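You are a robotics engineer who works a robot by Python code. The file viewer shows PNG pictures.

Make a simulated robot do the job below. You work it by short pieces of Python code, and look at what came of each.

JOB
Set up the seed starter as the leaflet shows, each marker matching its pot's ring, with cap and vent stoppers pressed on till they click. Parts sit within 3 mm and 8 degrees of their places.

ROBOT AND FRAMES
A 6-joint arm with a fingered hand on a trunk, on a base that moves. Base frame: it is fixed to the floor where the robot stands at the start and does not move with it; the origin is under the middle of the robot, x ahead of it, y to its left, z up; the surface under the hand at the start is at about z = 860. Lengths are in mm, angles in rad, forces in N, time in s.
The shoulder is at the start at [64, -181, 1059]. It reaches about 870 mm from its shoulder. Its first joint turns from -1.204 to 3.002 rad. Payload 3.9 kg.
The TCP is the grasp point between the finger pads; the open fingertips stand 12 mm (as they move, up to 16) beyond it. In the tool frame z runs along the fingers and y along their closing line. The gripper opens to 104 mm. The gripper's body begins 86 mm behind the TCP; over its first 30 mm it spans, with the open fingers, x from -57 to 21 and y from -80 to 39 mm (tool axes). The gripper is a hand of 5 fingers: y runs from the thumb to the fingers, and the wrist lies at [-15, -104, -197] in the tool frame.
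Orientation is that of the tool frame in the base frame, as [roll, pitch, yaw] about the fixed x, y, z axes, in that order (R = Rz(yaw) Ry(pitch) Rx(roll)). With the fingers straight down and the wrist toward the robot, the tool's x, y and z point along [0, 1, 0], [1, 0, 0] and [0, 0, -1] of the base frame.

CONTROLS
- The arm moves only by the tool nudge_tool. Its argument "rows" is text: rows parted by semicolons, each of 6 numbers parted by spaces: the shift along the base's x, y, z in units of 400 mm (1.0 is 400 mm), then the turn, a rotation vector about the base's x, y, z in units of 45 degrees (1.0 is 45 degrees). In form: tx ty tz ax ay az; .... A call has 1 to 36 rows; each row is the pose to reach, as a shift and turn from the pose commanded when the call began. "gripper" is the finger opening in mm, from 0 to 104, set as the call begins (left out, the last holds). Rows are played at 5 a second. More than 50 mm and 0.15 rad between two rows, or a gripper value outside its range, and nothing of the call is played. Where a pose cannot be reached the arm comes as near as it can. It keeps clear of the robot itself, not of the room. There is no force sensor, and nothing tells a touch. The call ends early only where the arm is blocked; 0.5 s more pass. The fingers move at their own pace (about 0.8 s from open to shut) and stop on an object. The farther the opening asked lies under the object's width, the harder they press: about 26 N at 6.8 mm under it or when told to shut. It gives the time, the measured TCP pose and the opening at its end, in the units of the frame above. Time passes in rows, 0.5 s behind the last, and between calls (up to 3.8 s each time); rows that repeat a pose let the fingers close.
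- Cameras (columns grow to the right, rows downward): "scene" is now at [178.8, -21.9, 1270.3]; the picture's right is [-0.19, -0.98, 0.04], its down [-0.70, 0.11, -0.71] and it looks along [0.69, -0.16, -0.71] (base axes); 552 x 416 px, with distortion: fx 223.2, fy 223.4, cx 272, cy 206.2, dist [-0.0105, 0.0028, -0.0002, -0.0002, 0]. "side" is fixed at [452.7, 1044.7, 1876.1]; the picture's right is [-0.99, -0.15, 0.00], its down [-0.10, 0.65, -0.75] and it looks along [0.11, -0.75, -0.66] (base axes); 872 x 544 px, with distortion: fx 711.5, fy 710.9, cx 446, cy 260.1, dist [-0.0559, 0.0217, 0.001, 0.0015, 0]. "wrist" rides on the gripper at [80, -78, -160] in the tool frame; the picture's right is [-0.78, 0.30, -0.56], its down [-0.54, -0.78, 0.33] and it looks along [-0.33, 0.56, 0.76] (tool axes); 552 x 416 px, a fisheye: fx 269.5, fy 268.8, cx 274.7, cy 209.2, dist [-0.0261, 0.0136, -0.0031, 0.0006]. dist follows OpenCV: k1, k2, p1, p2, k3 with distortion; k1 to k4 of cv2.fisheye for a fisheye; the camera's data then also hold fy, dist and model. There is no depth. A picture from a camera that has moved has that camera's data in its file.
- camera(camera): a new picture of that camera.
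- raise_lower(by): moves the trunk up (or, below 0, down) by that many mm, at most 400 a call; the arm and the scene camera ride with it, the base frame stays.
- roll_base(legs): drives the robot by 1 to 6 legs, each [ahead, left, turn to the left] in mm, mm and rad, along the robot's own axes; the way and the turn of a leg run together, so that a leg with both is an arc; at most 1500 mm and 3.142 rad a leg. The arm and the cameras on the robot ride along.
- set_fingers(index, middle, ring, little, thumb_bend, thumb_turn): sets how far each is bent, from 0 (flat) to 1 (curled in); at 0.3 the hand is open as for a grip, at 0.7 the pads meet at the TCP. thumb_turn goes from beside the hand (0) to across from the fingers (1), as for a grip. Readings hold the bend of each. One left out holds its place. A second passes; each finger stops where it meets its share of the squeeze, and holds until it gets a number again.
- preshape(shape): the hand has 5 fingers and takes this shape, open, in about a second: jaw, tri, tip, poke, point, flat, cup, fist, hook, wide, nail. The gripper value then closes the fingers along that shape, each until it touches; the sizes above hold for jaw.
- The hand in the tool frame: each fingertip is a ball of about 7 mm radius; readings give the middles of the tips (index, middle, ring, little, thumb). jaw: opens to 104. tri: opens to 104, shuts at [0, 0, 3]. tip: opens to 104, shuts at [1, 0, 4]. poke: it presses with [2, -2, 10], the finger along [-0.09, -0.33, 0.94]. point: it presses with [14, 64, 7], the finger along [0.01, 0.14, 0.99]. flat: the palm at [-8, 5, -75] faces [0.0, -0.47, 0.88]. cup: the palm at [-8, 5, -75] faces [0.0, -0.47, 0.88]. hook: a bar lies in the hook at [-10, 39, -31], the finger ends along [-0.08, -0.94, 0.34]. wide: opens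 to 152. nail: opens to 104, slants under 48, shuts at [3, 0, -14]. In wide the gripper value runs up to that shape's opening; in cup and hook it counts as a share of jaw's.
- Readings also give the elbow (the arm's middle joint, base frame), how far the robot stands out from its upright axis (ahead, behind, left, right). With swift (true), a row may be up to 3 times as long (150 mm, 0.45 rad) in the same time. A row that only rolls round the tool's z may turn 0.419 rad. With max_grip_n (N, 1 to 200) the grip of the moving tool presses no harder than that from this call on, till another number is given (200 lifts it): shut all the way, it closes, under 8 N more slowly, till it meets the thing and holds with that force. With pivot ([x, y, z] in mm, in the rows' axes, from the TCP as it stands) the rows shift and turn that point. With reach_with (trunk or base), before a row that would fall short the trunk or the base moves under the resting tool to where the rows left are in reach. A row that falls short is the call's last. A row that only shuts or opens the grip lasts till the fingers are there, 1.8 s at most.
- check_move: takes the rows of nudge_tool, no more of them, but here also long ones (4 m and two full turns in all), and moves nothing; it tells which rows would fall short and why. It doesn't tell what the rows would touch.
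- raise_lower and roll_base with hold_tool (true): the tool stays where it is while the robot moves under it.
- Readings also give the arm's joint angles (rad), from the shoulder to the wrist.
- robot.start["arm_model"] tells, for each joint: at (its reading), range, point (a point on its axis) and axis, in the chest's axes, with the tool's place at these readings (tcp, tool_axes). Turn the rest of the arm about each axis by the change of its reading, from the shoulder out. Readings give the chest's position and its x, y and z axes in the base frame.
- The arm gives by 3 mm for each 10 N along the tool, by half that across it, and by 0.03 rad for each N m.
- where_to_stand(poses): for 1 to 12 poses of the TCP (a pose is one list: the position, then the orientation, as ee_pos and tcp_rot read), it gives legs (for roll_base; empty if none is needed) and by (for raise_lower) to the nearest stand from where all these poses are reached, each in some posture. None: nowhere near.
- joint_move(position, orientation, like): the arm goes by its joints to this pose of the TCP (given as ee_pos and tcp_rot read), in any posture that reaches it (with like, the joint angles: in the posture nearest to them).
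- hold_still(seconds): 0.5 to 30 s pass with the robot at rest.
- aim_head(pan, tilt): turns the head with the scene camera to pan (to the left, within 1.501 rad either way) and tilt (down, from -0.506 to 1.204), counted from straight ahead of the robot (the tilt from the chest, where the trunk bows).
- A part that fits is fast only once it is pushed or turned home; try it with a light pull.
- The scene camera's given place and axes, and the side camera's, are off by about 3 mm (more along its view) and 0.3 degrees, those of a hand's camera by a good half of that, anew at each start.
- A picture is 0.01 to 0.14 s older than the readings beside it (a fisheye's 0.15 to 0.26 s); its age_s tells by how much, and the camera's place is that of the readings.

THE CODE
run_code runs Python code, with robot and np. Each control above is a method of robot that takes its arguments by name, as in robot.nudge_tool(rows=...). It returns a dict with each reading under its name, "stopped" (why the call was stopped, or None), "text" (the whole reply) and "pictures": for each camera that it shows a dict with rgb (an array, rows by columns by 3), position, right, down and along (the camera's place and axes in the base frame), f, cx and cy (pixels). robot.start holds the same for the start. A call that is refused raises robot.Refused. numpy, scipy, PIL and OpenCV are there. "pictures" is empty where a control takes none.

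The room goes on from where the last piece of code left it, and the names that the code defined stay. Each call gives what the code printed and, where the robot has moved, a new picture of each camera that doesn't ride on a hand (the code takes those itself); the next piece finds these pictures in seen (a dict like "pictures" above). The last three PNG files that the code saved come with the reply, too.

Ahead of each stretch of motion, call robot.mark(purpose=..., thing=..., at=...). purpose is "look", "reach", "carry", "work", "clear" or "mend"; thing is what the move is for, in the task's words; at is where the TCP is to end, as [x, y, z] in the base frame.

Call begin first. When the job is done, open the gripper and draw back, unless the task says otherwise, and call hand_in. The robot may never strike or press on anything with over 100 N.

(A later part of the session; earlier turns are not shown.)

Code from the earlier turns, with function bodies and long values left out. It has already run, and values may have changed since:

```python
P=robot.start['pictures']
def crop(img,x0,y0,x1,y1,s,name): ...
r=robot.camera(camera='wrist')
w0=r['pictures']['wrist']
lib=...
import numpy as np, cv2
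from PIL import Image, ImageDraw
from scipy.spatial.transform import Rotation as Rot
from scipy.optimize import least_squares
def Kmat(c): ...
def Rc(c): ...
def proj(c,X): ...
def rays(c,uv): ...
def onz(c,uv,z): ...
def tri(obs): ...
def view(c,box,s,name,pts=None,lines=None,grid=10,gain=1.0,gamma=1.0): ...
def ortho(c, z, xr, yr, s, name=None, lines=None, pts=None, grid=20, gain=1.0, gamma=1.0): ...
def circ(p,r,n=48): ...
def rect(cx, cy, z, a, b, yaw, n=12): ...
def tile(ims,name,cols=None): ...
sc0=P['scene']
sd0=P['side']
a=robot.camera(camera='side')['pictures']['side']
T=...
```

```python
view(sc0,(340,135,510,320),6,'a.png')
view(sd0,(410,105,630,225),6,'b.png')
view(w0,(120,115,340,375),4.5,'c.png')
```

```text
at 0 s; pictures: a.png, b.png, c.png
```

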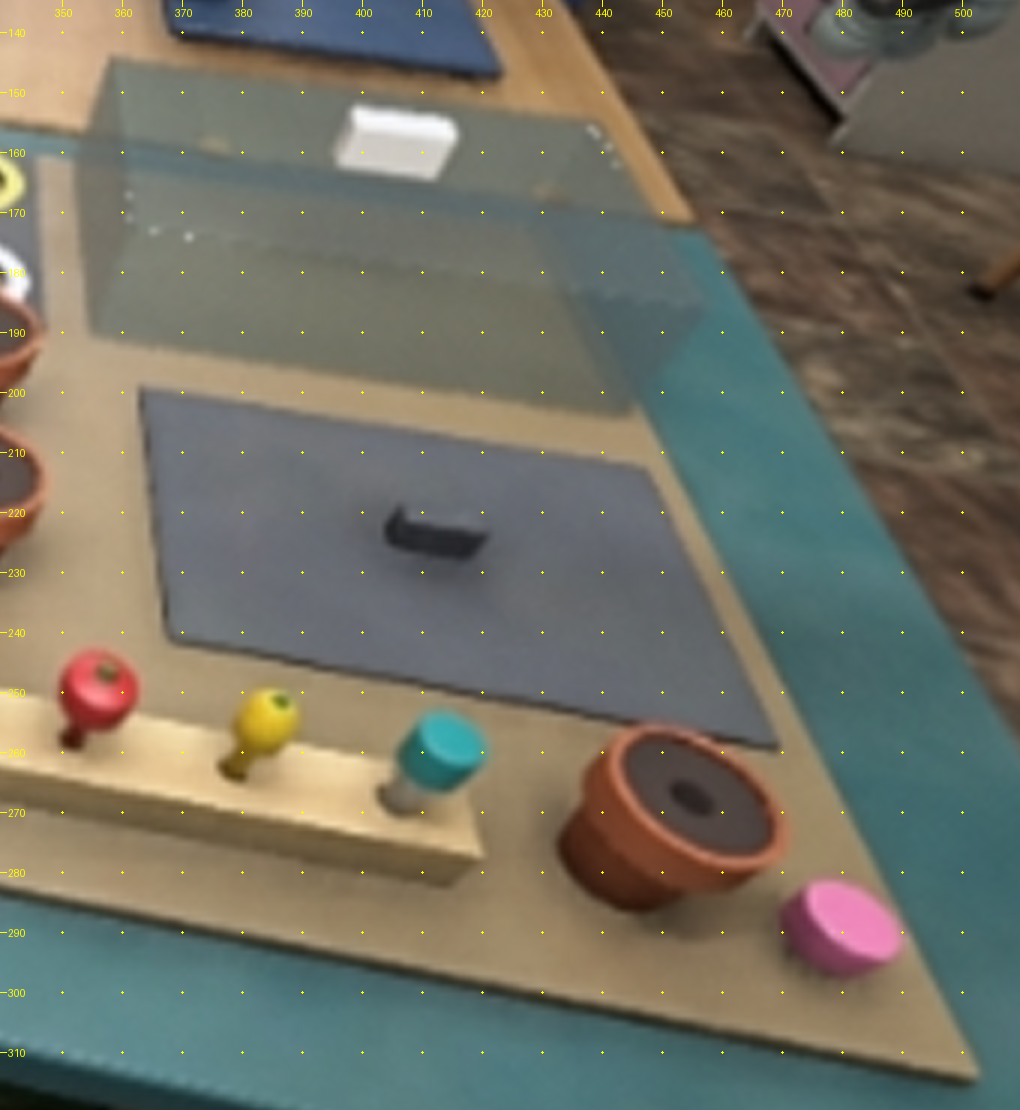

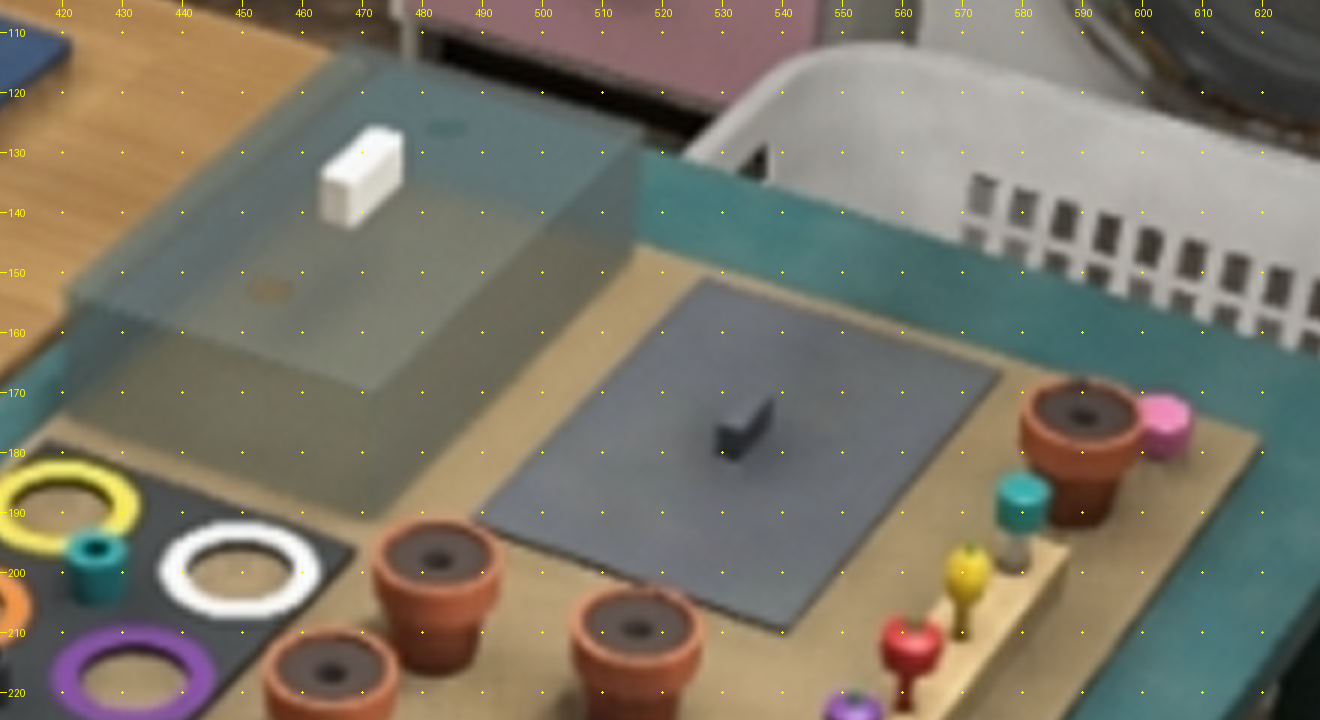

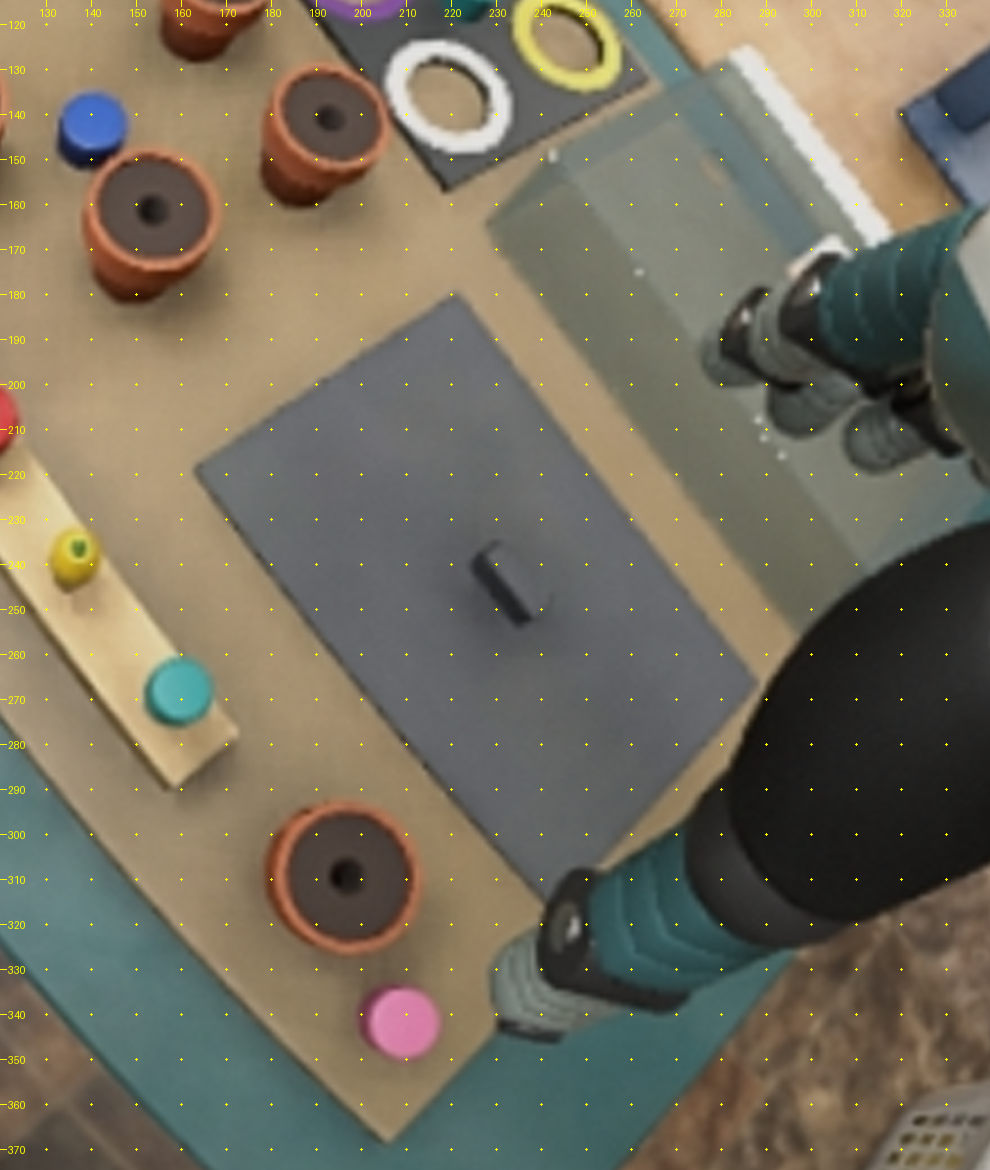

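```python
O={ # scene, side, wrist
'potA':[(272,179.2),(445.7,236.6),(148,78.6)],
'potB':[(303.4,184.1),(464.8,216.6),(168.6,107.6)],
'potC':[(336,189.1),(482.6,198),(192.9,140.6)],
'potD':[(336.3,213.5),(515.8,209.3),(153.4,161.2)],
'potE':[(300.3,223),(519.5,234.4),(106.6,138.1)],
'potF':[(455,267.4),(590,174),(196.5,309.2)],
'pinkA':[(259.8,200.4),(464.5,259.9),(116.3,90)],
'pinkB':[(481,288.6),(603.3,173.6),(209.3,342)],
'blue':[(309.5,214),(497.7,231),(140.5,141.3)],
'float':[(413.5,258.5),(580,186.6),(160,267.8)],
'green':[(250.1,230.4),(519.5,265.6),(59.8,106.5)],
'white':[(301.3,240.8),(541.3,238.7),(83,153.7)],
'red':[(356,249.4),(561.5,212.3),(115.8,208)],
'purple':[(328.6,244),(551.8,224.3),(98,178.6)],
'yellow':[(384,255),(570.9,200.5),(136.6,238.6)],
'green_t':[(250,227),(519.9,261.8),(59.5,102.2)],
'orange_t':[(275.8,231.9),(531.1,247.2),(69.9,124.2)],
'white_t':[(302.3,236.3),(541.9,233.5),(82.5,148.4)],
'purple_t':[(329.6,241.2),(552,220.7),(97.8,176.2)],
'red_t':[(357.4,246.6),(562,208.5),(116.1,205.8)],
'yellow_t':[(386.4,251.4),(571.2,196.3),(137.1,236.4)],
'r_yellow':[(333.5,164),(419.7,189),(245.4,123.3)],
'r_orange':[(308.2,160.4),(401.4,205.7),(225.2,98)],
'r_red':[(283.7,157.1),None,(206.5,74.6)],
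'r_green':[(279.2,172.2),(413.3,236.1),(178.6,82.5)],
'r_purple':[(305.9,175.9),(431.8,217.2),(197.7,107.8)],
'r_white':[(333.4,179.9),(449.6,199.5),(219.1,135.9)],
'tube':[(321.2,164.3),(425.6,195.9),(226.6,109.8)],
'neck':[(294.9,161.1),(406.7,213.6),(205.5,84.3)],
'mat_fl':[(362.8,199),(488,191),(221,179.5)],
'mat_nl':[(367.8,241),(541,209.6),(162.8,218.5)],
'mat_nr':[(469.3,258.8),(576.6,166.6),None],
'mat_fr':[(447.5,212.5),(527,150.8),(288.5,266.3)],
'brd_nl':[(227.8,260.2),(529.3,303.7),(35.2,121.2)],
'brd_nr':[(503,314),(620,177.3),(205.7,368.3)],
'pl_nr':[None,(469,196.2),(218.7,156.7)],
'pl_fr':[(345.8,160.3),(417.5,178),(263.8,131.7)],
'pl_nl':[None,(415.5,250.8),(160,74.7)],
'dome_nlb':[(354.7,190.2),(471.5,191.7),(227.3,164.3)],
'dome_nlt':[(361.3,172.2),(471.5,169.6),None],
'dome_flt':[(357.8,144),(420.3,154),None],
'dome_nrt':[(457.5,185.5),(517,126),None],
'dome_frt':[(439,155),(466.5,111.5),None],
'ventL':[(375.4,158.5),(454.5,153),None],
'ventR':[(431,167),(484,126),None],
't_nearR':[(148,219.3),(470.5,342),None],
't_farR':[(184,176.7),(403,309.5),(92,25)],
't_farL':[(104.5,162.2),(319.5,394.5),None],
't_nearL':[(54.5,198.3),(392,435),None],
't_nearR_b':[(155,233),(471,358.5),(29,60)],
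'leaf_r':[(233.8,189.4),(423.6,284),(118.7,65.5)],
}
def adj(c,p):
    # p: shift (camera axes, mm), turn (camera axes, rad)
    R=Rc(c); d=dict(c); d['position']=c['position']+R.T@p[:3]
    R2=(R.T@Rot.from_rotvec(p[3:]).as_matrix()).T
    d['right'],d['down'],d['along']=R2; return d
cams=[sc0,sd0,w0]; names=list(O)
X0=np.array([tri([(c,u) for c,u in zip(cams,O[n]) if u is not None])[0] for n in names])
sig=np.array([[2,2,4,.004,.004,.004],[2,2,4,.004,.004,.004],[1.2,1.2,2.2,.0025,.0025,.0025]])
def res(v):
    ps=v[:18].reshape(3,6)*sig; X=v[18:].reshape(-1,3); out=[v[:18]]
    for j,c in enumerate(cams):
        cc=adj(c,ps[j]); idx=[i for i,n in enumerate(names) if O[n][j] is not None]
        out.append(((proj(cc,X[idx])-np.array([O[names[i]][j] for i in idx]))/0.25).ravel())
    return np.concatenate(out)
s=least_squares(res,np.r_[np.zeros(18),X0.ravel()],loss='soft_l1',f_scale=2)
ps=s.x[:18].reshape(3,6)*sig; print(s.x[:18].reshape(3,6)); print(np.sqrt(np.mean(s.fun[18:]**2))*.25)
X=dict(zip(names,s.x[18:].reshape(-1,3)))
for n in names: print(n,X[n])
SC0,SD0,W0=[adj(c,p) for c,p in zip(cams,ps)]
```

```text
[[-1.   -0.57 -0.41 -0.35 -0.23  0.88]
 [ 0.28  0.44  0.4  -0.75  0.08  0.31]
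 [ 0.41  0.37  0.31  0.    0.18 -0.28]]
0.15944403572781113
potA [ 624.8  -118.47  913.37]
potB [ 593.44 -193.95  913.1 ]
potC [ 562.36 -269.57  912.92]
potD [ 483.75 -237.53  912.7 ]
potE [ 469.52 -149.64  912.78]
potF [ 317.97 -404.31  912.63]
pinkA [578.93 -79.13 887.24]
pinkB [ 281.98 -451.55  884.06]
blue [ 518.78 -190.91  883.04]
float [ 343.61 -330.17  923.62]
green [462.42 -41.91 918.66]
white [ 422.72 -138.02  915.65]
red [ 382.93 -233.88  919.19]
purple [ 402.97 -185.8   920.54]
yellow [ 362.96 -282.45  917.82]
green_t [462.49 -41.88 929.23]
orange_t [442.47 -90.04 929.5 ]
white_t [ 422.7  -137.76  930.33]
purple_t [ 402.79 -185.98  929.62]
red_t [ 382.81 -234.    928.9 ]
yellow_t [ 363.05 -282.09  929.74]
r_yellow [ 720.18 -335.89  874.43]
r_orange [ 750.65 -262.46  874.63]
r_red [ 780.86 -188.41  874.57]
r_green [ 703.29 -156.74  874.59]
r_purple [ 673.33 -230.42  874.37]
r_white [ 642.67 -304.21  874.39]
tube [ 696.89 -283.11  894.68]
neck [ 727.08 -209.4   893.99]
mat_fl [ 556.61 -354.38  872.22]
mat_nl [ 427.55 -300.56  871.23]
mat_nr [ 346.15 -495.77  871.14]
mat_fr [ 475.08 -550.98  871.45]
brd_nl [435.85   9.99 865.33]
brd_nr [ 238.13 -468.75  867.43]
pl_nr [ 599.2  -327.5   871.59]
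pl_fr [ 734.17 -382.78  874.25]
pl_nl [ 690.86 -110.58  873.47]
dome_nlb [ 596.42 -350.23  869.82]
dome_nlt [ 597.53 -350.46  931.86]
dome_flt [ 729.73 -404.5   931.86]
dome_nrt [ 505.63 -562.82  934.95]
dome_frt [ 644.05 -626.31  930.18]
ventL [ 647.46 -417.57  933.17]
ventR [ 589.75 -554.59  932.35]
t_nearR [536.85 168.28 907.47]
t_farR [674.85 104.68 908.36]
t_farL [776.8  325.31 907.12]
t_nearL [637.66 388.3  908.23]
t_nearR_b [535.1  168.08 861.94]
leaf_r [656.54 -17.95 864.13]
at 0 s; pictures: none, as the robot has not moved
```

```python
AM=robot.start['arm_model']
q0=np.array(AM['at']); RNG=np.array(AM['range']); PT=np.array(AM['point']); AX=np.array(AM['axis'])
ACT=[0,1,3,4,5,6]
def fk(q,allj=False):
    R=np.eye(3); t=np.zeros(3); js=[]
    for i in ACT:
        js.append(R@PT[i]+t)
        Ri=Rot.from_rotvec(AX[i]/np.linalg.norm(AX[i])*(q[i]-q0[i])).as_matrix()
        t=R@(PT[i]-Ri@PT[i])+t; R=R@Ri
    p=R@np.array(AM['tcp'])+t; A=R@np.array(AM['tool_axes']).T
    return (p,A,js) if allj else (p,A)
def ik(p,A,chest_p,chest_A,qs):
    pc=chest_A.T@(np.array(p)-chest_p); Ac=chest_A.T@A
    def f(v):
        q=np.zeros(7); q[ACT]=v; pp,AA=fk(q)
        return np.r_[pp-pc,200*Rot.from_matrix(AA@Ac.T).as_rotvec()]
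    s=least_squares(f,np.clip(np.array(qs)[ACT],RNG[ACT,0]+1e-3,RNG[ACT,1]-1e-3),bounds=(RNG[ACT,0],RNG[ACT,1]),max_nfev=60)
    q=np.zeros(7); q[ACT]=s.x; return q,np.linalg.norm(s.fun)
def Rz(a): return Rot.from_rotvec([0,0,a]).as_matrix()
RD=np.array([[0,1,0],[1,0,0],[0,0,-1.]])  # columns: tool axes, fingers down
def down(a): return Rz(a)@RD
def rpy(A): return Rot.from_matrix(A).as_euler('xyz')
CP0=np.array(robot.start['chest position']); CA0=np.array(robot.start['chest axes']).T
p,A=fk(q0); print(CP0+CA0@p, CA0@A)
TH=np.radians(-22.5); U=np.array([np.cos(TH),np.sin(TH),0]); V=np.array([-np.sin(TH),np.cos(TH),0])
uv=lambda p:np.array([p[0]*U[0]+p[1]*U[1],p[0]*V[0]+p[1]*V[1]])
for n in names: print(n,uv(X[n]),round(X[n][2],1))
ortho(SC0,862,(100,1000),(-750,650),0.9,'a.png',grid=100)
ortho(SD0,862,(100,1000),(-750,650),0.9,'b.png',grid=100)
poses=[[451,-425,885,*rpy(down(TH))],[697,-283,890,*rpy(down(TH))],[619,-486,945,*rpy(down(TH))],[282,-451,880,*rpy(down(TH))],
[656,246,880,*rpy(down(TH))],[728,302,915,*rpy(down(TH))],[728,302,1020,*rpy(down(TH))],[619,-486,1050,*rpy(down(TH))],[462,-42,920,*rpy(down(TH))]]
print(robot.where_to_stand(poses=poses)['text'])
```

```text
[ 341.89 -371.65 1133.59] [[-0.  1.  0.]
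 [ 1.  0. -0.]
 [-0.  0. -1.]]
potA [622.57 129.65] 913.4
potB [622.49  47.91] 913.1
potC [622.71 -33.85] 912.9
potD [537.83 -34.33] 912.7
potE [491.05  41.43] 912.8
potF [ 448.49 -251.85] 912.6
pinkA [565.14 148.45] 887.2
pinkB [ 433.31 -309.27] 884.1
blue [552.35  22.15] 883.0
float [ 443.8  -173.54] 923.6
green [443.25 138.24] 918.7
white [443.36  34.26] 915.7
red [443.28 -69.53] 919.2
purple [443.4  -17.44] 920.5
yellow [ 443.42 -122.05] 917.8
green_t [443.31 138.29] 929.2
orange_t [443.25  86.14] 929.5
white_t [443.24  34.49] 930.3
purple_t [443.31 -17.68] 929.6
red_t [443.22 -69.69] 928.9
yellow_t [ 443.37 -121.69] 929.7
r_yellow [793.9  -34.72] 874.4
r_orange [793.94  44.78] 874.6
r_red [793.52 124.76] 874.6
r_green [709.73 124.32] 874.6
r_purple [710.26  44.8 ] 874.4
r_white [710.17 -35.11] 874.4
tube [752.18   5.13] 894.7
neck [751.87  84.78] 894.0
mat_fl [ 649.85 -114.4 ] 872.2
mat_nl [ 510.03 -114.06] 871.2
mat_nr [ 509.53 -325.56] 871.1
mat_fr [ 649.77 -327.23] 871.5
brd_nl [398.85 176.02] 865.3
brd_nr [ 399.38 -341.94] 867.4
pl_nr [678.92 -73.27] 871.6
pl_fr [824.77 -72.69] 874.3
pl_nl [680.59 162.22] 873.5
dome_nlb [685.05 -95.33] 869.8
dome_nlt [686.16 -95.12] 931.9
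dome_flt [828.98 -94.45] 931.9
dome_nrt [ 682.52 -326.48] 934.9
dome_frt [ 834.7  -332.17] 930.2
ventL [ 757.97 -138.01] 933.2
ventR [ 757.09 -286.68] 932.3
t_nearR [431.58 360.92] 907.5
t_farR [583.43 354.96] 908.4
t_farL [593.18 597.81] 907.1
t_nearL [440.52 602.76] 908.2
t_nearR_b [430.04 360.06] 861.9
leaf_r [613.44 234.66] 864.1
legs: None
by: None
at 0 s; pictures: scene, side, a.png, b.png
```

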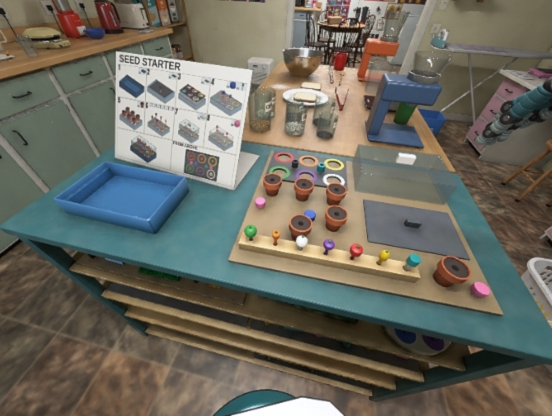

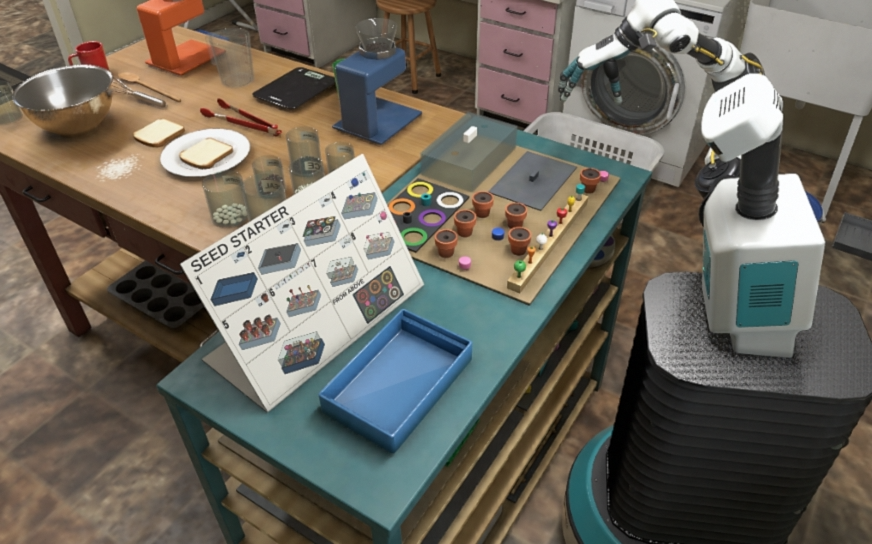

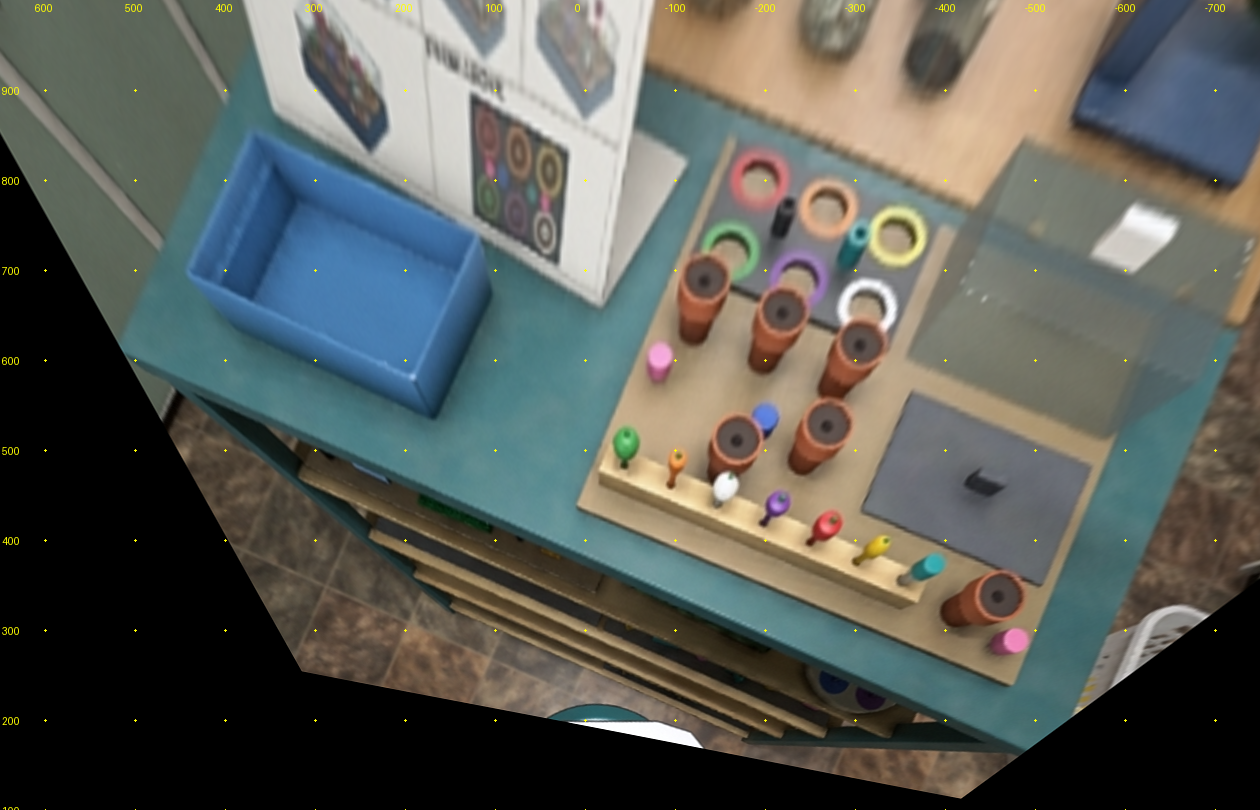

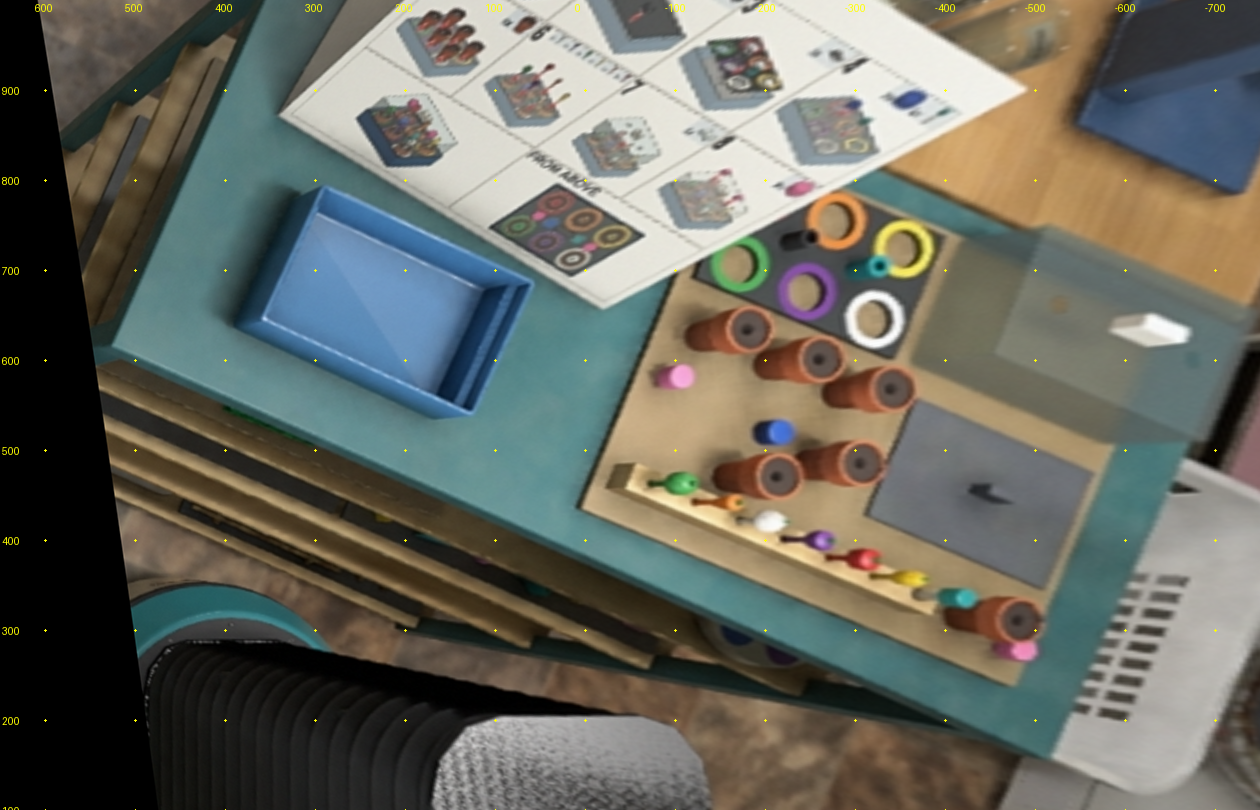

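```python
def W(u,v,z): return u*U+v*V+np.array([0,0,z])
p,A,js=fk(q0,True)
print([np.round(j,1) for j in js], p)
print(np.linalg.norm(js[2]-js[1]),np.linalg.norm(js[4]-js[2]),np.linalg.norm(js[5]-js[4]),np.linalg.norm(p-js[5]))
print(A.T@(js[5]-p),A.T@(js[4]-p), A.T@AX[6],A.T@AX[5])
def chest(bu,bv,h,dz=0):
    b=W(bu,bv,0); return b+Rz(h)@(CP0+[1.7,-1.7,dz]), Rz(h)@CA0
def reach_yaws(pt,cp,cA,yaws):
    out=''; 
    for y in yaws:
        q,e=ik(pt,down(TH+np.radians(y)),cp,cA,q0)
        m=np.min(np.r_[(q-RNG[:,0])[ACT],(RNG[:,1]-q)[ACT]])
        out+=('.' if e>1 else ('o' if m<0.15 else '#'))
    return out
yaws=list(range(-90,121,15))
tg={'mat':W(580,-220,885),'deck':W(752,5,890),'dome':W(758,-212,945),'dome_up':W(758,-212,1020),'pinkB':W(433,-309,880),'potA':W(622,130,910),'green':W(443,138,920),
'tray':W(512,480,880),'trayFL':W(556,560,915),'trayFLup':W(556,560,1000),'trayNR':W(470,400,915)}
import time; t0=time.time()
for bu,bv,h in [(40,200,TH),(40,280,TH),(40,200,0),(40,120,0.3),(40,180,0.3)]:
    cp,cA=chest(bu,bv,h); print(bu,bv,h, 'yaws',yaws)
    for n,pt in tg.items(): print('  %9s'%n,reach_yaws(pt,cp,cA,yaws))
print(time.time()-t0)
```

```text
[array([  38.8, -107.6,    1.3]), array([  38.8, -177.3,    1.6]), array([ -31.1, -494.4,   72.3]), array([  21.7, -457.5,  150.7]), array([ 152.3, -381.2,  303.7]), array([ 193.8, -381.5,  267.6])] [ 295.4 -367.5  132.3]
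332.32049289804564 316.22106191713414 55.00499977274791 169.7782377102554
[ -14.96  -71.36 -153.33] [ -14.93 -104.48 -197.24] [-0.   0.6  0.8] [-0.8   0.48 -0.36]
40 200 -0.39269908169872414 yaws [-90, -75, -60, -45, -30, -15, 0, 15, 30, 45, 60, 75, 90, 105, 120]
        mat ...oo#####o....
       deck o#...#######...
       dome .#######.......
    dome_up ....####.......
      pinkB ............o..
       potA ...............
      green ...............
       tray ...............
     trayFL ...............
   trayFLup ...............
     trayNR ...............
40 280 -0.39269908169872414 yaws [-90, -75, -60, -45, -30, -15, 0, 15, 30, 45, 60, 75, 90, 105, 120]
        mat o.o#######o....
       deck ###########....
       dome ..#####........
    dome_up ...o#..........
      pinkB ...........o...
       potA ...............
      green ...............
       tray ...............
     trayFL ...............
   trayFLup ...............
     trayNR ...............
40 200 0 yaws [-90, -75, -60, -45, -30, -15, 0, 15, 30, 45, 60, 75, 90, 105, 120]
        mat ...............
       deck ..ooo######o...
       dome o#########.....
    dome_up o########......
      pinkB ...............
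       potA ......o##oooo..
      green ............ooo
       tray ...............
     trayFL ...............
   trayFLup ...............
     trayNR ...............
40 120 0.3 yaws [-90, -75, -60, -45, -30, -15, 0, 15, 30, 45, 60, 75, 90, 105, 120]
        mat ...............
       deck oo####.....##..
       dome #..............
    dome_up #o.............
      pinkB ...............
       potA ....oooo.....#o
      green ...............
       tray ............o..
     trayFL ...........ooo#
   trayFLup ...........oooo
     trayNR ...............
40 180 0.3 yaws [-90, -75, -60, -45, -30, -15, 0, 15, 30, 45, 60, 75, 90, 105, 120]
        mat ...............
       deck ####........#..
       dome o..............
    dome_up #o.......#.....
      pinkB ...............
       potA ..oooo........#
      green ...............
       tray ...............
     trayFL ...........ooo.
   trayFLup ..........o....
     trayNR ...............
66.81140971183777
at 0 s; pictures: none, as the robot has not moved
```

```python
AXn=AX/np.maximum(np.linalg.norm(AX,axis=1),1e-9)[:,None]
def rot(a,t):
    K=np.array([[0,-a[2],a[1]],[a[2],0,-a[0]],[-a[1],a[0],0]]); return np.eye(3)+np.sin(t)*K+(1-np.cos(t))*K@K
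def cr(a,b): return np.array([a[1]*b[2]-a[2]*b[1],a[2]*b[0]-a[0]*b[2],a[0]*b[1]-a[1]*b[0]])
def pk1(a,u,v):
    u=u-a*(a@u); v=v-a*(a@v); return np.arctan2(a@cr(u,v),u@v)
def pk2(a1,a2,u,v):
    # rot(a1,t1) rot(a2,t2) u = v
    c=a1@a2; al=(c*(a2@u)-a1@v)/(c*c-1); be=(c*(a1@v)-a2@u)/(c*c-1); n=cr(a1,a2)
    g2=(u@u-al*al-be*be-2*al*be*c)/(n@n)
    if g2<0: return []
    out=[]
    for g in (np.sqrt(g2),-np.sqrt(g2)):
        z=al*a1+be*a2+g*n; out.append((pk1(a1,z,v),pk1(a2,u,z)))
    return out
SH=PT[1]; WR=PT[5]; A0=np.array(AM['tool_axes']).T; u_,s_,vt_=np.linalg.svd(A0); A0=u_@vt_
WT=A0.T@(WR-np.array(AM['tcp']))
def wrapq(i,d):
    q=q0[i]+d; mid=RNG[i].mean(); return (q-mid+np.pi)%(2*np.pi)-np.pi+mid
def ika(p,A,cp,cA):
    pc=cA.T@(np.array(p)-cp); Ac=cA.T@A; w=pc+Ac@WT; d=np.linalg.norm(w-SH)
    a=AXn[3]; u=WR-PT[3]; v=SH-PT[3]; up=u-a*(a@u); vp=v-a*(a@v); d2=d*d-(a@(u-v))**2
    cs=(up@up+vp@vp-d2)/(2*np.linalg.norm(up)*np.linalg.norm(vp))
    if abs(cs)>1: return []
    t0=pk1(a,u,v); out=[]
    for t4 in (t0+np.arccos(cs),t0-np.arccos(cs)):
        R4=rot(a,t4); w4=R4@u+PT[3]
        for t1,t2 in pk2(AXn[0],AXn[1],w4-SH,w-SH):
            R=rot(AXn[0],t1)@rot(AXn[1],t2)@R4; Rw=R.T@Ac@A0.T
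            for t5,t6 in pk2(AXn[4],AXn[5],AXn[6],Rw@AXn[6]):
                R7=(rot(AXn[4],t5)@rot(AXn[5],t6)).T@Rw; t7=pk1(AXn[6],AXn[5],R7@AXn[5])
                q=np.array([wrapq(0,t1),wrapq(1,t2),0,wrapq(3,t4),wrapq(4,t5),wrapq(5,t6),wrapq(6,t7)])
                m=np.min(np.r_[(q-RNG[:,0])[ACT],(RNG[:,1]-q)[ACT]]); out.append((m,q))
    return sorted(out,key=lambda o:-o[0])
for m,q in ika(robot.start['ee_pos'],down(0),CP0,CA0): print(round(m,2),q)
def reach_yaws(pt,cp,cA,yaws):
    out=''
    for y in yaws:
        s=ika(pt,down(TH+np.radians(y)),cp,cA)
        if not s: out+=' '; continue
        m=s[0][0]; out+=('.' if m<0 else ('o' if m<0.12 else '#'))
    return out
t0=time.time()
for bu,bv,h,dz in [(0,0,0,0),(40,200,TH,0),(40,280,TH,0),(40,200,0,0),(40,200,TH,150),(40,280,TH,150),(40,200,0,150),(40,280,0,150)]:
    cp,cA=chest(bu,bv,h,dz); print(bu,bv,round(h,2),dz)
    for n,pt in tg.items(): print('  %9s'%n,reach_yaws(pt,cp,cA,yaws))
print(time.time()-t0)
```

```text
-1.54 [ 3.82  1.01  0.   -1.51 -1.   -1.43 -0.05]
-1.54 [ 3.82  1.01  0.   -1.51  2.14  1.43  3.09]
-1.54 [-1.42  2.3   0.   -1.51 -2.35 -2.39 -0.07]
-1.54 [-1.42  2.3   0.   -1.51  0.79  2.39  3.07]
0 0 0 0
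        mat ..o##.......###
       deck  ..oooo#####o  
       dome .....oo###oo   
    dome_up ......ooooo    
      pinkB .              
       potA ...............
      green ...............
       tray         ....   
     trayFL                
   trayFLup                
     trayNR     ...........
40 200 -0.39 0
        mat ...o########oo.
       deck .ooo########   
       dome  ########      
    dome_up  #######       
      pinkB ..        ..###
       potA ...............
      green ...............
       tray   .............
     trayFL       .......  
   trayFLup       ......   
     trayNR ....    .......
40 280 -0.39 0
        mat .o##########o  
       deck oooo#######    
       dome   #####        
    dome_up    ###         
      pinkB ..       ..####
       potA ...............
      green ...............
       tray ...............
     trayFL    ............
   trayFLup     .......... 
     trayNR ....    .......
40 200 0 0
        mat .           ..#
       deck .....o######oo 
       dome ##########     
    dome_up o########      
      pinkB                
       potA ........o###o..
      green .............oo
       tray ...............
     trayFL    ............
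   trayFLup     ...........
     trayNR ...............
40 200 -0.39 150
        mat ..o#########o..
       deck  ##########    
       dome  ########      
    dome_up  ########      
      pinkB #..      ..####
       potA .....oo##oo....
      green ...............
       tray    ............
     trayFL       .......  
   trayFLup       .......  
     trayNR .....   .......
40 280 -0.39 150
        mat .o#########o   
       deck ###########    
       dome   #####        
    dome_up  ######        
      pinkB ...    ...##o..
       potA .oo#######oo...
      green ..........oo...
       tray ...............
     trayFL     ...........
   trayFLup    ............
     trayNR ....   ........
40 200 0 150
        mat ..         ..##
       deck ..oo#########  
       dome ##########     
    dome_up ##########     
      pinkB                
       potA ......o######o.
      green .............o#
       tray ............oo.
     trayFL     .........oo
   trayFLup    ..........oo
     trayNR ...............
40 280 0 150
        mat .         .##  
       deck ..o#########   
       dome ########       
    dome_up ########       
      pinkB            ....
       potA .....#########o
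      green .......      ..
       tray ..........oo...
     trayFL  ..........ooo.
   trayFLup ...............
     trayNR ...............
3.030681610107422
at 0 s; pictures: none, as the robot has not moved
```

```python
def wrist_margin(wc):
    d=np.linalg.norm(wc-SH); a=AXn[3]; u=WR-PT[3]; v=SH-PT[3]; up=u-a*(a@u); vp=v-a*(a@v); d2=d*d-(a@(u-v))**2
    cs=(up@up+vp@vp-d2)/(2*np.linalg.norm(up)*np.linalg.norm(vp))
    if abs(cs)>1: return -9
    t0=pk1(a,u,v); best=-9
    for t4 in (t0+np.arccos(cs),t0-np.arccos(cs)):
        w4=rot(a,t4)@u+PT[3]
        for t1,t2 in pk2(AXn[0],AXn[1],w4-SH,wc-SH):
            q=[wrapq(0,t1),wrapq(1,t2),wrapq(3,t4)]; r=RNG[[0,1,3]]
            best=max(best,min(np.min(q-r[:,0]),np.min(r[:,1]-q)))
    return best
for dz in (-150,0,140,280):
    print('dz',dz,' columns y from +300 to -800 step 25')
    for x in range(700,99,-50):
        s=''
        for y in range(300,-801,-25):
            m=wrist_margin(CA0.T@(np.array([x,y,1115.])-CP0-[0,0,dz])); s+=(' ' if m<-8 else '.' if m<0 else 'o' if m<.12 else '#')
        print('%4d'%x,s)
def rows_to(plist,p0,A0_):
    return '; '.join(' '.join('%.5f'%v for v in np.r_[(np.array(p)-p0)/400,Rot.from_matrix(A@A0_.T).as_rotvec()/(np.pi/4)]) for p,A in plist)
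p0=np.array(robot.start['ee_pos']); Ast=Rot.from_euler('xyz',robot.start['tcp_rot']).as_matrix()
for n in ['mat','deck','potA','green']:
    r=robot.check_move(rows=rows_to([(tg[n],down(TH))],p0,Ast)); print(n,r['text'])
```

```text
dz -150  columns y from +300 to -800 step 25
 700                                              
 650             ###############                  
 600         ..ooo###################             
 550      .......oo#####################          
 500   ...........oo######################        
 450  .............oo#######################      
 400 ...............o########################     
 350 ................o#########################   
 300 .................ooooooooo#............###   
 250 ....     .....................      .....##  
 200              ..............            ...## 
 150               ...........                ..# 
 100                ..........                ..# 
dz 0  columns y from +300 to -800 step 25
 700                #########                     
 650          oooo##################              
 600      ......ooo####################           
 550    ..........oo######################        
 500  .............oo#######################      
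 450 ...............o########################     
 400 ................o#oooo#########....#######   
 350 ........................oo..............###  
 300              ..............            ...## 
 250                .........                  .. 
 200                  ......                    ..
 150                   ....                      .
 100                   ...                        
dz 140  columns y from +300 to -800 step 25
 700                 #######                      
 650          oooo#################               
 600       .....ooo####################           
 550    ..........oo######################        
 500  .............oo#######################      
 450 ...............o########################     
 400 ................o#########################   
 350 .......................ooo..............###  
 300 .           ...............            ...## 
 250                ..........                ... 
 200                 .......                    .#
 150                  .....                      .
 100                   ....                       
dz 280  columns y from +300 to -800 step 25
 700                                              
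 650              #############                   
 600         .oooo##################              
 550      ......ooo####################           
 500    ..........oo######################        
 450  .............oo#######################      
 400 ...............o########################     
 350 ................o########################    
 300 ................oooooooo#####........#####   
 250 ........................oo..............###  
 200 ..         .................          ....#  
 150              ..............             ..## 
 100               ............              ...# 
mat would fall short: row 1 (row 1: the arm can't take that pose from this posture; short by 267.0 mm and 0.384 rad; the last pose is in reach with the trunk moved by 100.0 mm; with reach_with the robot looks for a place from which the rows are in reach)
fingertips at the last pose, as now bent (base frame): [[507.0, -439.0, 885.0], [502.0, -455.0, 884.0], [495.0, -471.0, 888.0], [488.0, -484.0, 907.0], [397.0, -400.0, 886.0]]
deck would fall short: row 1 (row 1: joint 2 at its end (1 is at the shoulder); short by 206.0 mm and 0.192 rad; another posture of the arm reaches the last pose; with reach_with the robot looks for a place from which the rows are in reach)
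fingertips at the last pose, as now bent (base frame): [[752.0, -297.0, 890.0], [747.0, -313.0, 889.0], [740.0, -329.0, 893.0], [733.0, -342.0, 912.0], [642.0, -258.0, 891.0]]
potA would fall short: row 1 (row 1: joint 2 at its end (1 is at the shoulder); short by 296.0 mm and 0.279 rad; another posture of the arm reaches the last pose; with reach_with the robot looks for a place from which the rows are in reach)
fingertips at the last pose, as now bent (base frame): [[680.0, -132.0, 910.0], [674.0, -148.0, 909.0], [668.0, -164.0, 913.0], [660.0, -177.0, 932.0], [570.0, -93.0, 911.0]]
green would fall short: row 1 (row 1: joint 2, 3 at its end (1 is at the shoulder); short by 291.0 mm and 0.279 rad; no clear posture reaches the last pose from here; it does with the base 0.0 mm ahead and 100.0 to the left and the trunk moved by 150.0; with reach_with the robot looks for a place from which the rows are in reach)
fingertips at the last pose, as now bent (base frame): [[518.0, -56.0, 920.0], [512.0, -72.0, 919.0], [505.0, -88.0, 923.0], [498.0, -101.0, 942.0], [407.0, -17.0, 921.0]]
at 0 s; pictures: scene, side
```

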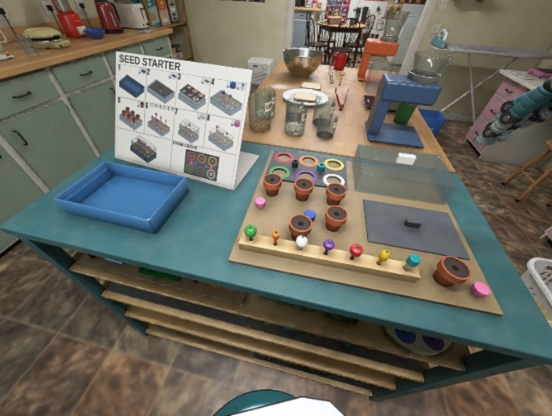

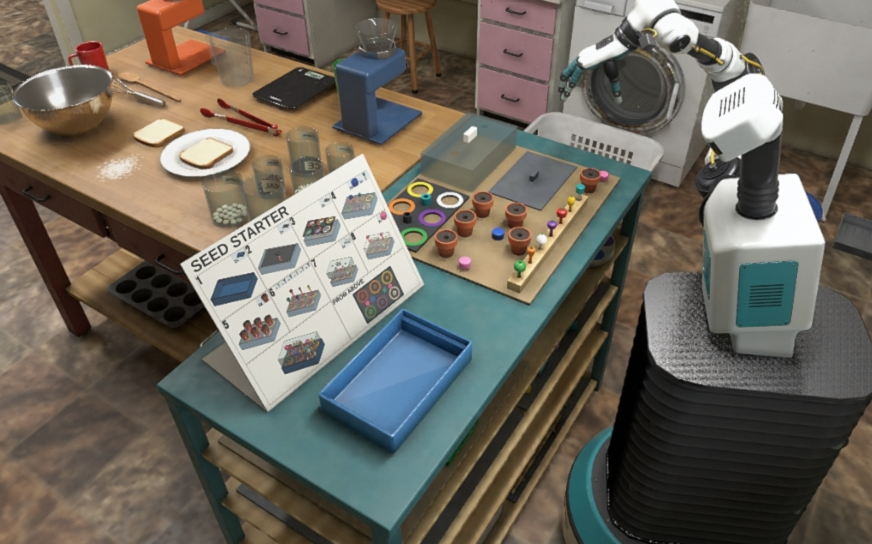

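```python
# vectorised margin of the first three joints (elbow-down branch) on a chest-frame grid
def rotv(a,t,v):
    c=np.cos(t)[...,None]; s=np.sin(t)[...,None]; return v*c+np.cross(a,v)*s+a*(v@a)[...,None]*(1-c)
def pk1v(a,u,v):
    u=u-a*(u@a)[...,None]; v=v-a*(v@a)[...,None]; return np.arctan2(np.cross(u,v)@a,(u*v).sum(-1))
def pk2v(a1,a2,u,v,sg):
    c=a1@a2; al=(c*(u@a2)-v@a1)/(c*c-1); be=(c*(v@a1)-u@a2)/(c*c-1); n=np.cross(a1,a2)
    g2=((u*u).sum(-1)-al*al-be*be-2*al*be*c)/(n@n); g=sg*np.sqrt(np.maximum(g2,0))
    z=al[...,None]*a1+be[...,None]*a2+g[...,None]*n
    return pk1v(a1,z,v),pk1v(a2,u,z),g2
def ikv(pc,Ac,s4,s2,s6):
    w=pc+Ac@WT; d=np.linalg.norm(w-SH,axis=-1); a=AXn[3]; u=WR-PT[3]; v=SH-PT[3]; up=u-a*(a@u); vp=v-a*(a@v)
    cs=(up@up+vp@vp-(d*d-(a@(u-v))**2))/(2*np.linalg.norm(up)*np.linalg.norm(vp))
    t4=pk1(a,u,v)+s4*np.arccos(np.clip(cs,-1,1)); w4=rotv(a,t4,np.broadcast_to(u,w.shape))+PT[3]
    t1,t2,g2=pk2v(AXn[0],AXn[1],w4-SH,w-SH,s2)
    def back(x): return rotv(a,-t4,rotv(AXn[1],-t2,rotv(AXn[0],-t1,x)))
    e7=back(Ac@(A0.T@AXn[6])); e6=back(Ac@(A0.T@AXn[5]))
    t5,t6,g3=pk2v(AXn[4],AXn[5],np.broadcast_to(AXn[6],w.shape),e7,s6)
    t7=pk1v(AXn[6],np.broadcast_to(AXn[5],w.shape),rotv(AXn[5],-t6,rotv(AXn[4],-t5,e6)))
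    q=np.stack([wrapq(0,t1),wrapq(1,t2),0*t1,wrapq(3,t4),wrapq(4,t5),wrapq(5,t6),wrapq(6,t7)],-1)
    m=np.minimum((q-RNG[:,0])[...,ACT].min(-1),(RNG[:,1]-q)[...,ACT].min(-1))
    m=np.minimum(m,(np.sqrt(np.maximum(g2,0))-30)/300)
    m=np.minimum(m,q[...,3]-0.55)
    m=np.where((abs(cs)>1)|(g2<=0),-1,m)
    return q,m
cp,cA=chest(40,280,TH,150)
for s4 in (1,-1):
  for s2 in (1,-1):
    for s6 in (1,-1):
        print(s4,s2,s6,*ikv((cA.T@(tg['deck']-cp))[None],(cA.T@down(TH))[None],s4,s2,s6))
```

```text
1 1 1 [[ 1.97  0.25  0.   -0.65  0.23 -0.49 -0.43]] [-1.2]
1 1 -1 [[ 1.97  0.25  0.   -0.65 -2.91  0.49  2.71]] [-1.2]
1 -1 1 [[-2.    2.98 -0.   -0.65 -2.95 -0.95 -0.16]] [-1.2]
1 -1 -1 [[-2.    2.98 -0.   -0.65  0.19  0.95  2.98]] [-1.2]
-1 1 1 [[ 0.96  0.28 -0.    1.39  0.28 -1.5  -0.05]] [0.5]
-1 1 -1 [[ 0.96  0.28 -0.    1.39 -2.87  1.5   3.09]] [-0.09]
-1 -1 1 [[-0.99  2.96 -0.    1.39 -0.51 -0.1  -2.81]] [-0.39]
-1 -1 -1 [[-0.99  2.96 -0.    1.39  2.63  0.1   0.34]] [-0.39]
at 0 s; pictures: none, as the robot has not moved
```

```python
YW=np.arange(-60,76,15)
TC=np.array([512.2,479.1])
picks={n:(uv(X[n]),z,(-45,60)) for n,z in [('potA',910),('potB',910),('potC',910),('potD',910),('potE',910),('potF',910),('blue',880),('pinkA',885),('pinkB',885),
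 ('green',920),('white',920),('red',920),('yellow',920),('float',920)]}
for i,(du,dv) in enumerate([(-42,-80),(42,-80),(-42,80),(42,80)]): picks['t%d'%i]=(TC+[du,dv],930,(-45,60))
picks['deck']=(np.array([752,5]),890,(0,0)); picks['mat']=(np.array([580,-220]),885,(0,0)); picks['dome']=(np.array([758,-212]),945,(0,0)); picks['tray0']=(TC,885,(0,0))
PN=list(picks)
PP=np.array([[[W(*picks[n][0],picks[n][1]+h) for h in (0,70)] for y in YW] for n in PN])
AA=np.array([[[down(TH+np.radians(y)) for h in (0,70)] for y in YW] for n in PN])
OK=np.array([[picks[n][2][0]<=y<=picks[n][2][1] for y in YW] for n in PN])
def score(cp,cA):
    q,m=ikv((PP-cp)@cA,cA.T@AA,-1,1,1)
    return np.where(OK,m.min(-1),-1)
def search(chestf,dzs):
    R=[]
    for dz in dzs:
        for bu in (-100,-50,0,40):
            for bv in range(100,701,40):
                for ph in range(-30,91,10):
                    m=score(*chestf(bu,bv,TH+np.radians(ph),dz)).max(1)
                    R.append(((m>0.06).sum(),np.sort(m[m>0.06])[:3].mean() if (m>0.06).any() else 0,dz,bu,bv,ph,[n for n,k in zip(PN,m) if k<=0.06]))
    R.sort(key=lambda r:(-r[0],-r[1])); return R
R=search(chest,(0,100,200,280))
for r in R[:25]: print(r)
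```

```text
(np.int64(18), np.float64(0.12570399178279304), 280, -100, 420, 10, ['pinkB', 'deck', 'mat', 'dome'])
(np.int64(18), np.float64(0.0916622845975482), 200, -100, 460, 10, ['pinkB', 'deck', 'mat', 'dome'])
(np.int64(17), np.float64(0.21729670906353507), 280, -100, 380, 10, ['t2', 'deck', 'mat', 'dome', 'tray0'])
(np.int64(17), np.float64(0.20411026690209458), 280, -100, 340, 10, ['t2', 'deck', 'mat', 'dome', 'tray0'])
(np.int64(17), np.float64(0.18022988803417947), 280, -100, 260, 10, ['t2', 't3', 'deck', 'dome', 'tray0'])
(np.int64(17), np.float64(0.14122261872093342), 200, -100, 420, 10, ['t2', 'deck', 'mat', 'dome', 'tray0'])
(np.int64(17), np.float64(0.1313575785208709), 200, -100, 380, 10, ['t2', 'deck', 'mat', 'dome', 'tray0'])
(np.int64(17), np.float64(0.12704646446019977), 200, -100, 500, 10, ['potF', 'pinkB', 'deck', 'mat', 'dome'])
(np.int64(17), np.float64(0.12531981003246798), 200, -100, 300, 10, ['t2', 't3', 'deck', 'dome', 'tray0'])
(np.int64(17), np.float64(0.10561233225665696), 280, 0, 580, 0, ['potF', 'pinkB', 'deck', 'mat', 'dome'])
(np.int64(17), np.float64(0.07030481169910711), 200, -100, 340, 10, ['t2', 'deck', 'mat', 'dome', 'tray0'])
(np.int64(16), np.float64(0.2906013302829212), 280, -100, 220, 10, ['t0', 't2', 't3', 'deck', 'dome', 'tray0'])
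(np.int64(16), np.float64(0.2762303112477869), 280, -100, 300, 10, ['t2', 't3', 'deck', 'mat', 'dome', 'tray0'])
(np.int64(16), np.float64(0.26032432868101324), 280, -100, 500, 10, ['potC', 'potF', 'pinkB', 'deck', 'mat', 'dome'])
(np.int64(16), np.float64(0.25425717840710016), 280, -100, 180, 10, ['t0', 't2', 't3', 'deck', 'dome', 'tray0'])
(np.int64(16), np.float64(0.2232819330355648), 280, -50, 380, 0, ['t2', 't3', 'deck', 'mat', 'dome', 'tray0'])
(np.int64(16), np.float64(0.20917781762813234), 200, -100, 260, 10, ['t0', 't2', 't3', 'deck', 'dome', 'tray0'])
(np.int64(16), np.float64(0.2074565324160622), 280, -100, 460, 10, ['potC', 'potF', 'pinkB', 'deck', 'mat', 'dome'])
(np.int64(16), np.float64(0.20230216359403705), 280, 0, 260, 0, ['t0', 't1', 't2', 't3', 'dome', 'tray0'])
(np.int64(16), np.float64(0.19606998859021565), 200, -50, 340, 0, ['t0', 't2', 't3', 'deck', 'dome', 'tray0'])
(np.int64(16), np.float64(0.19454522361375717), 280, 0, 420, 0, ['t2', 't3', 'deck', 'mat', 'dome', 'tray0'])
(np.int64(16), np.float64(0.19241675323816665), 280, 0, 220, 0, ['t0', 't1', 't2', 't3', 'dome', 'tray0'])
(np.int64(16), np.float64(0.19187259980676605), 280, -100, 340, 0, ['t2', 't3', 'deck', 'mat', 'dome', 'tray0'])
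(np.int64(16), np.float64(0.17817250175909116), 280, 40, 300, -10, ['t0', 't1', 't2', 't3', 'dome', 'tray0'])
(np.int64(16), np.float64(0.17684573936572998), 280, 0, 180, 0, ['t0', 't1', 't2', 't3', 'dome', 'tray0'])
at 0 s; pictures: none, as the robot has not moved
```

```python
def show(r,keys=('t','ee_pos','tcp_rot','grip_width','joint angles','robot x, y, heading','chest position','stopped')):
    print({k:r.get(k) for k in keys})
robot.mark(purpose='reach',thing='mat',at=[451,-425,960])
r=robot.raise_lower(by=250); print(r['text'])
robot.mark(purpose='look',thing='floor left of the robot and the leaflet',at=list(r['ee_pos']))
r=robot.aim_head(pan=0.75,tilt=0.85); show(r)
LAST=r
```

```text
t: 3.7
ee_pos: [343.3, -375.6, 1379.7]
tcp_rot: [-3.139, -0.006, 1.571]
grip_width: 103.7
shape: jaw
bend: [0.3, 0.3, 0.3, 0.3, 0.3, 0.97]
fingertips: [[6.1, 57.2, 2.7], [-11.3, 59.0, 3.8], [-28.2, 59.5, -0.5], [-43.0, 57.3, -19.4], [-0.4, -59.2, 1.8]]
joint angles: [0.541, 2.157, 0.0, 2.178, 2.012, -1.155, 0.546]
elbow: [-57.8, -456.6, 1495.1]
trunk travel left (down, up): [-425.0, 32.0]
robot x, y, heading: [-1.7, 1.7, -0.002]
stands out: [419.0, 284.0, 284.0, 543.0]
chest position: [-29.4, -4.5, 1322.3]
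chest axes: [[1.0, 0.0, -0.003], [0.0, 1.0, 0.0039], [0.003, -0.0039, 1.0]]
head pan, tilt: [-0.194, 0.579]
{'t': 5.4, 'ee_pos': [343.0, -376.1, 1381.6], 'tcp_rot': [-3.139, -0.006, 1.571], 'grip_width': 103.7, 'joint angles': [0.541, 2.159, 0.0, 2.176, 2.016, -1.155, 0.543], 'robot x, y, heading': [-1.7, 1.7, -0.002], 'chest position': [-29.6, -4.0, 1322.2], 'stopped': None}
at 5 s; pictures: scene, side
```

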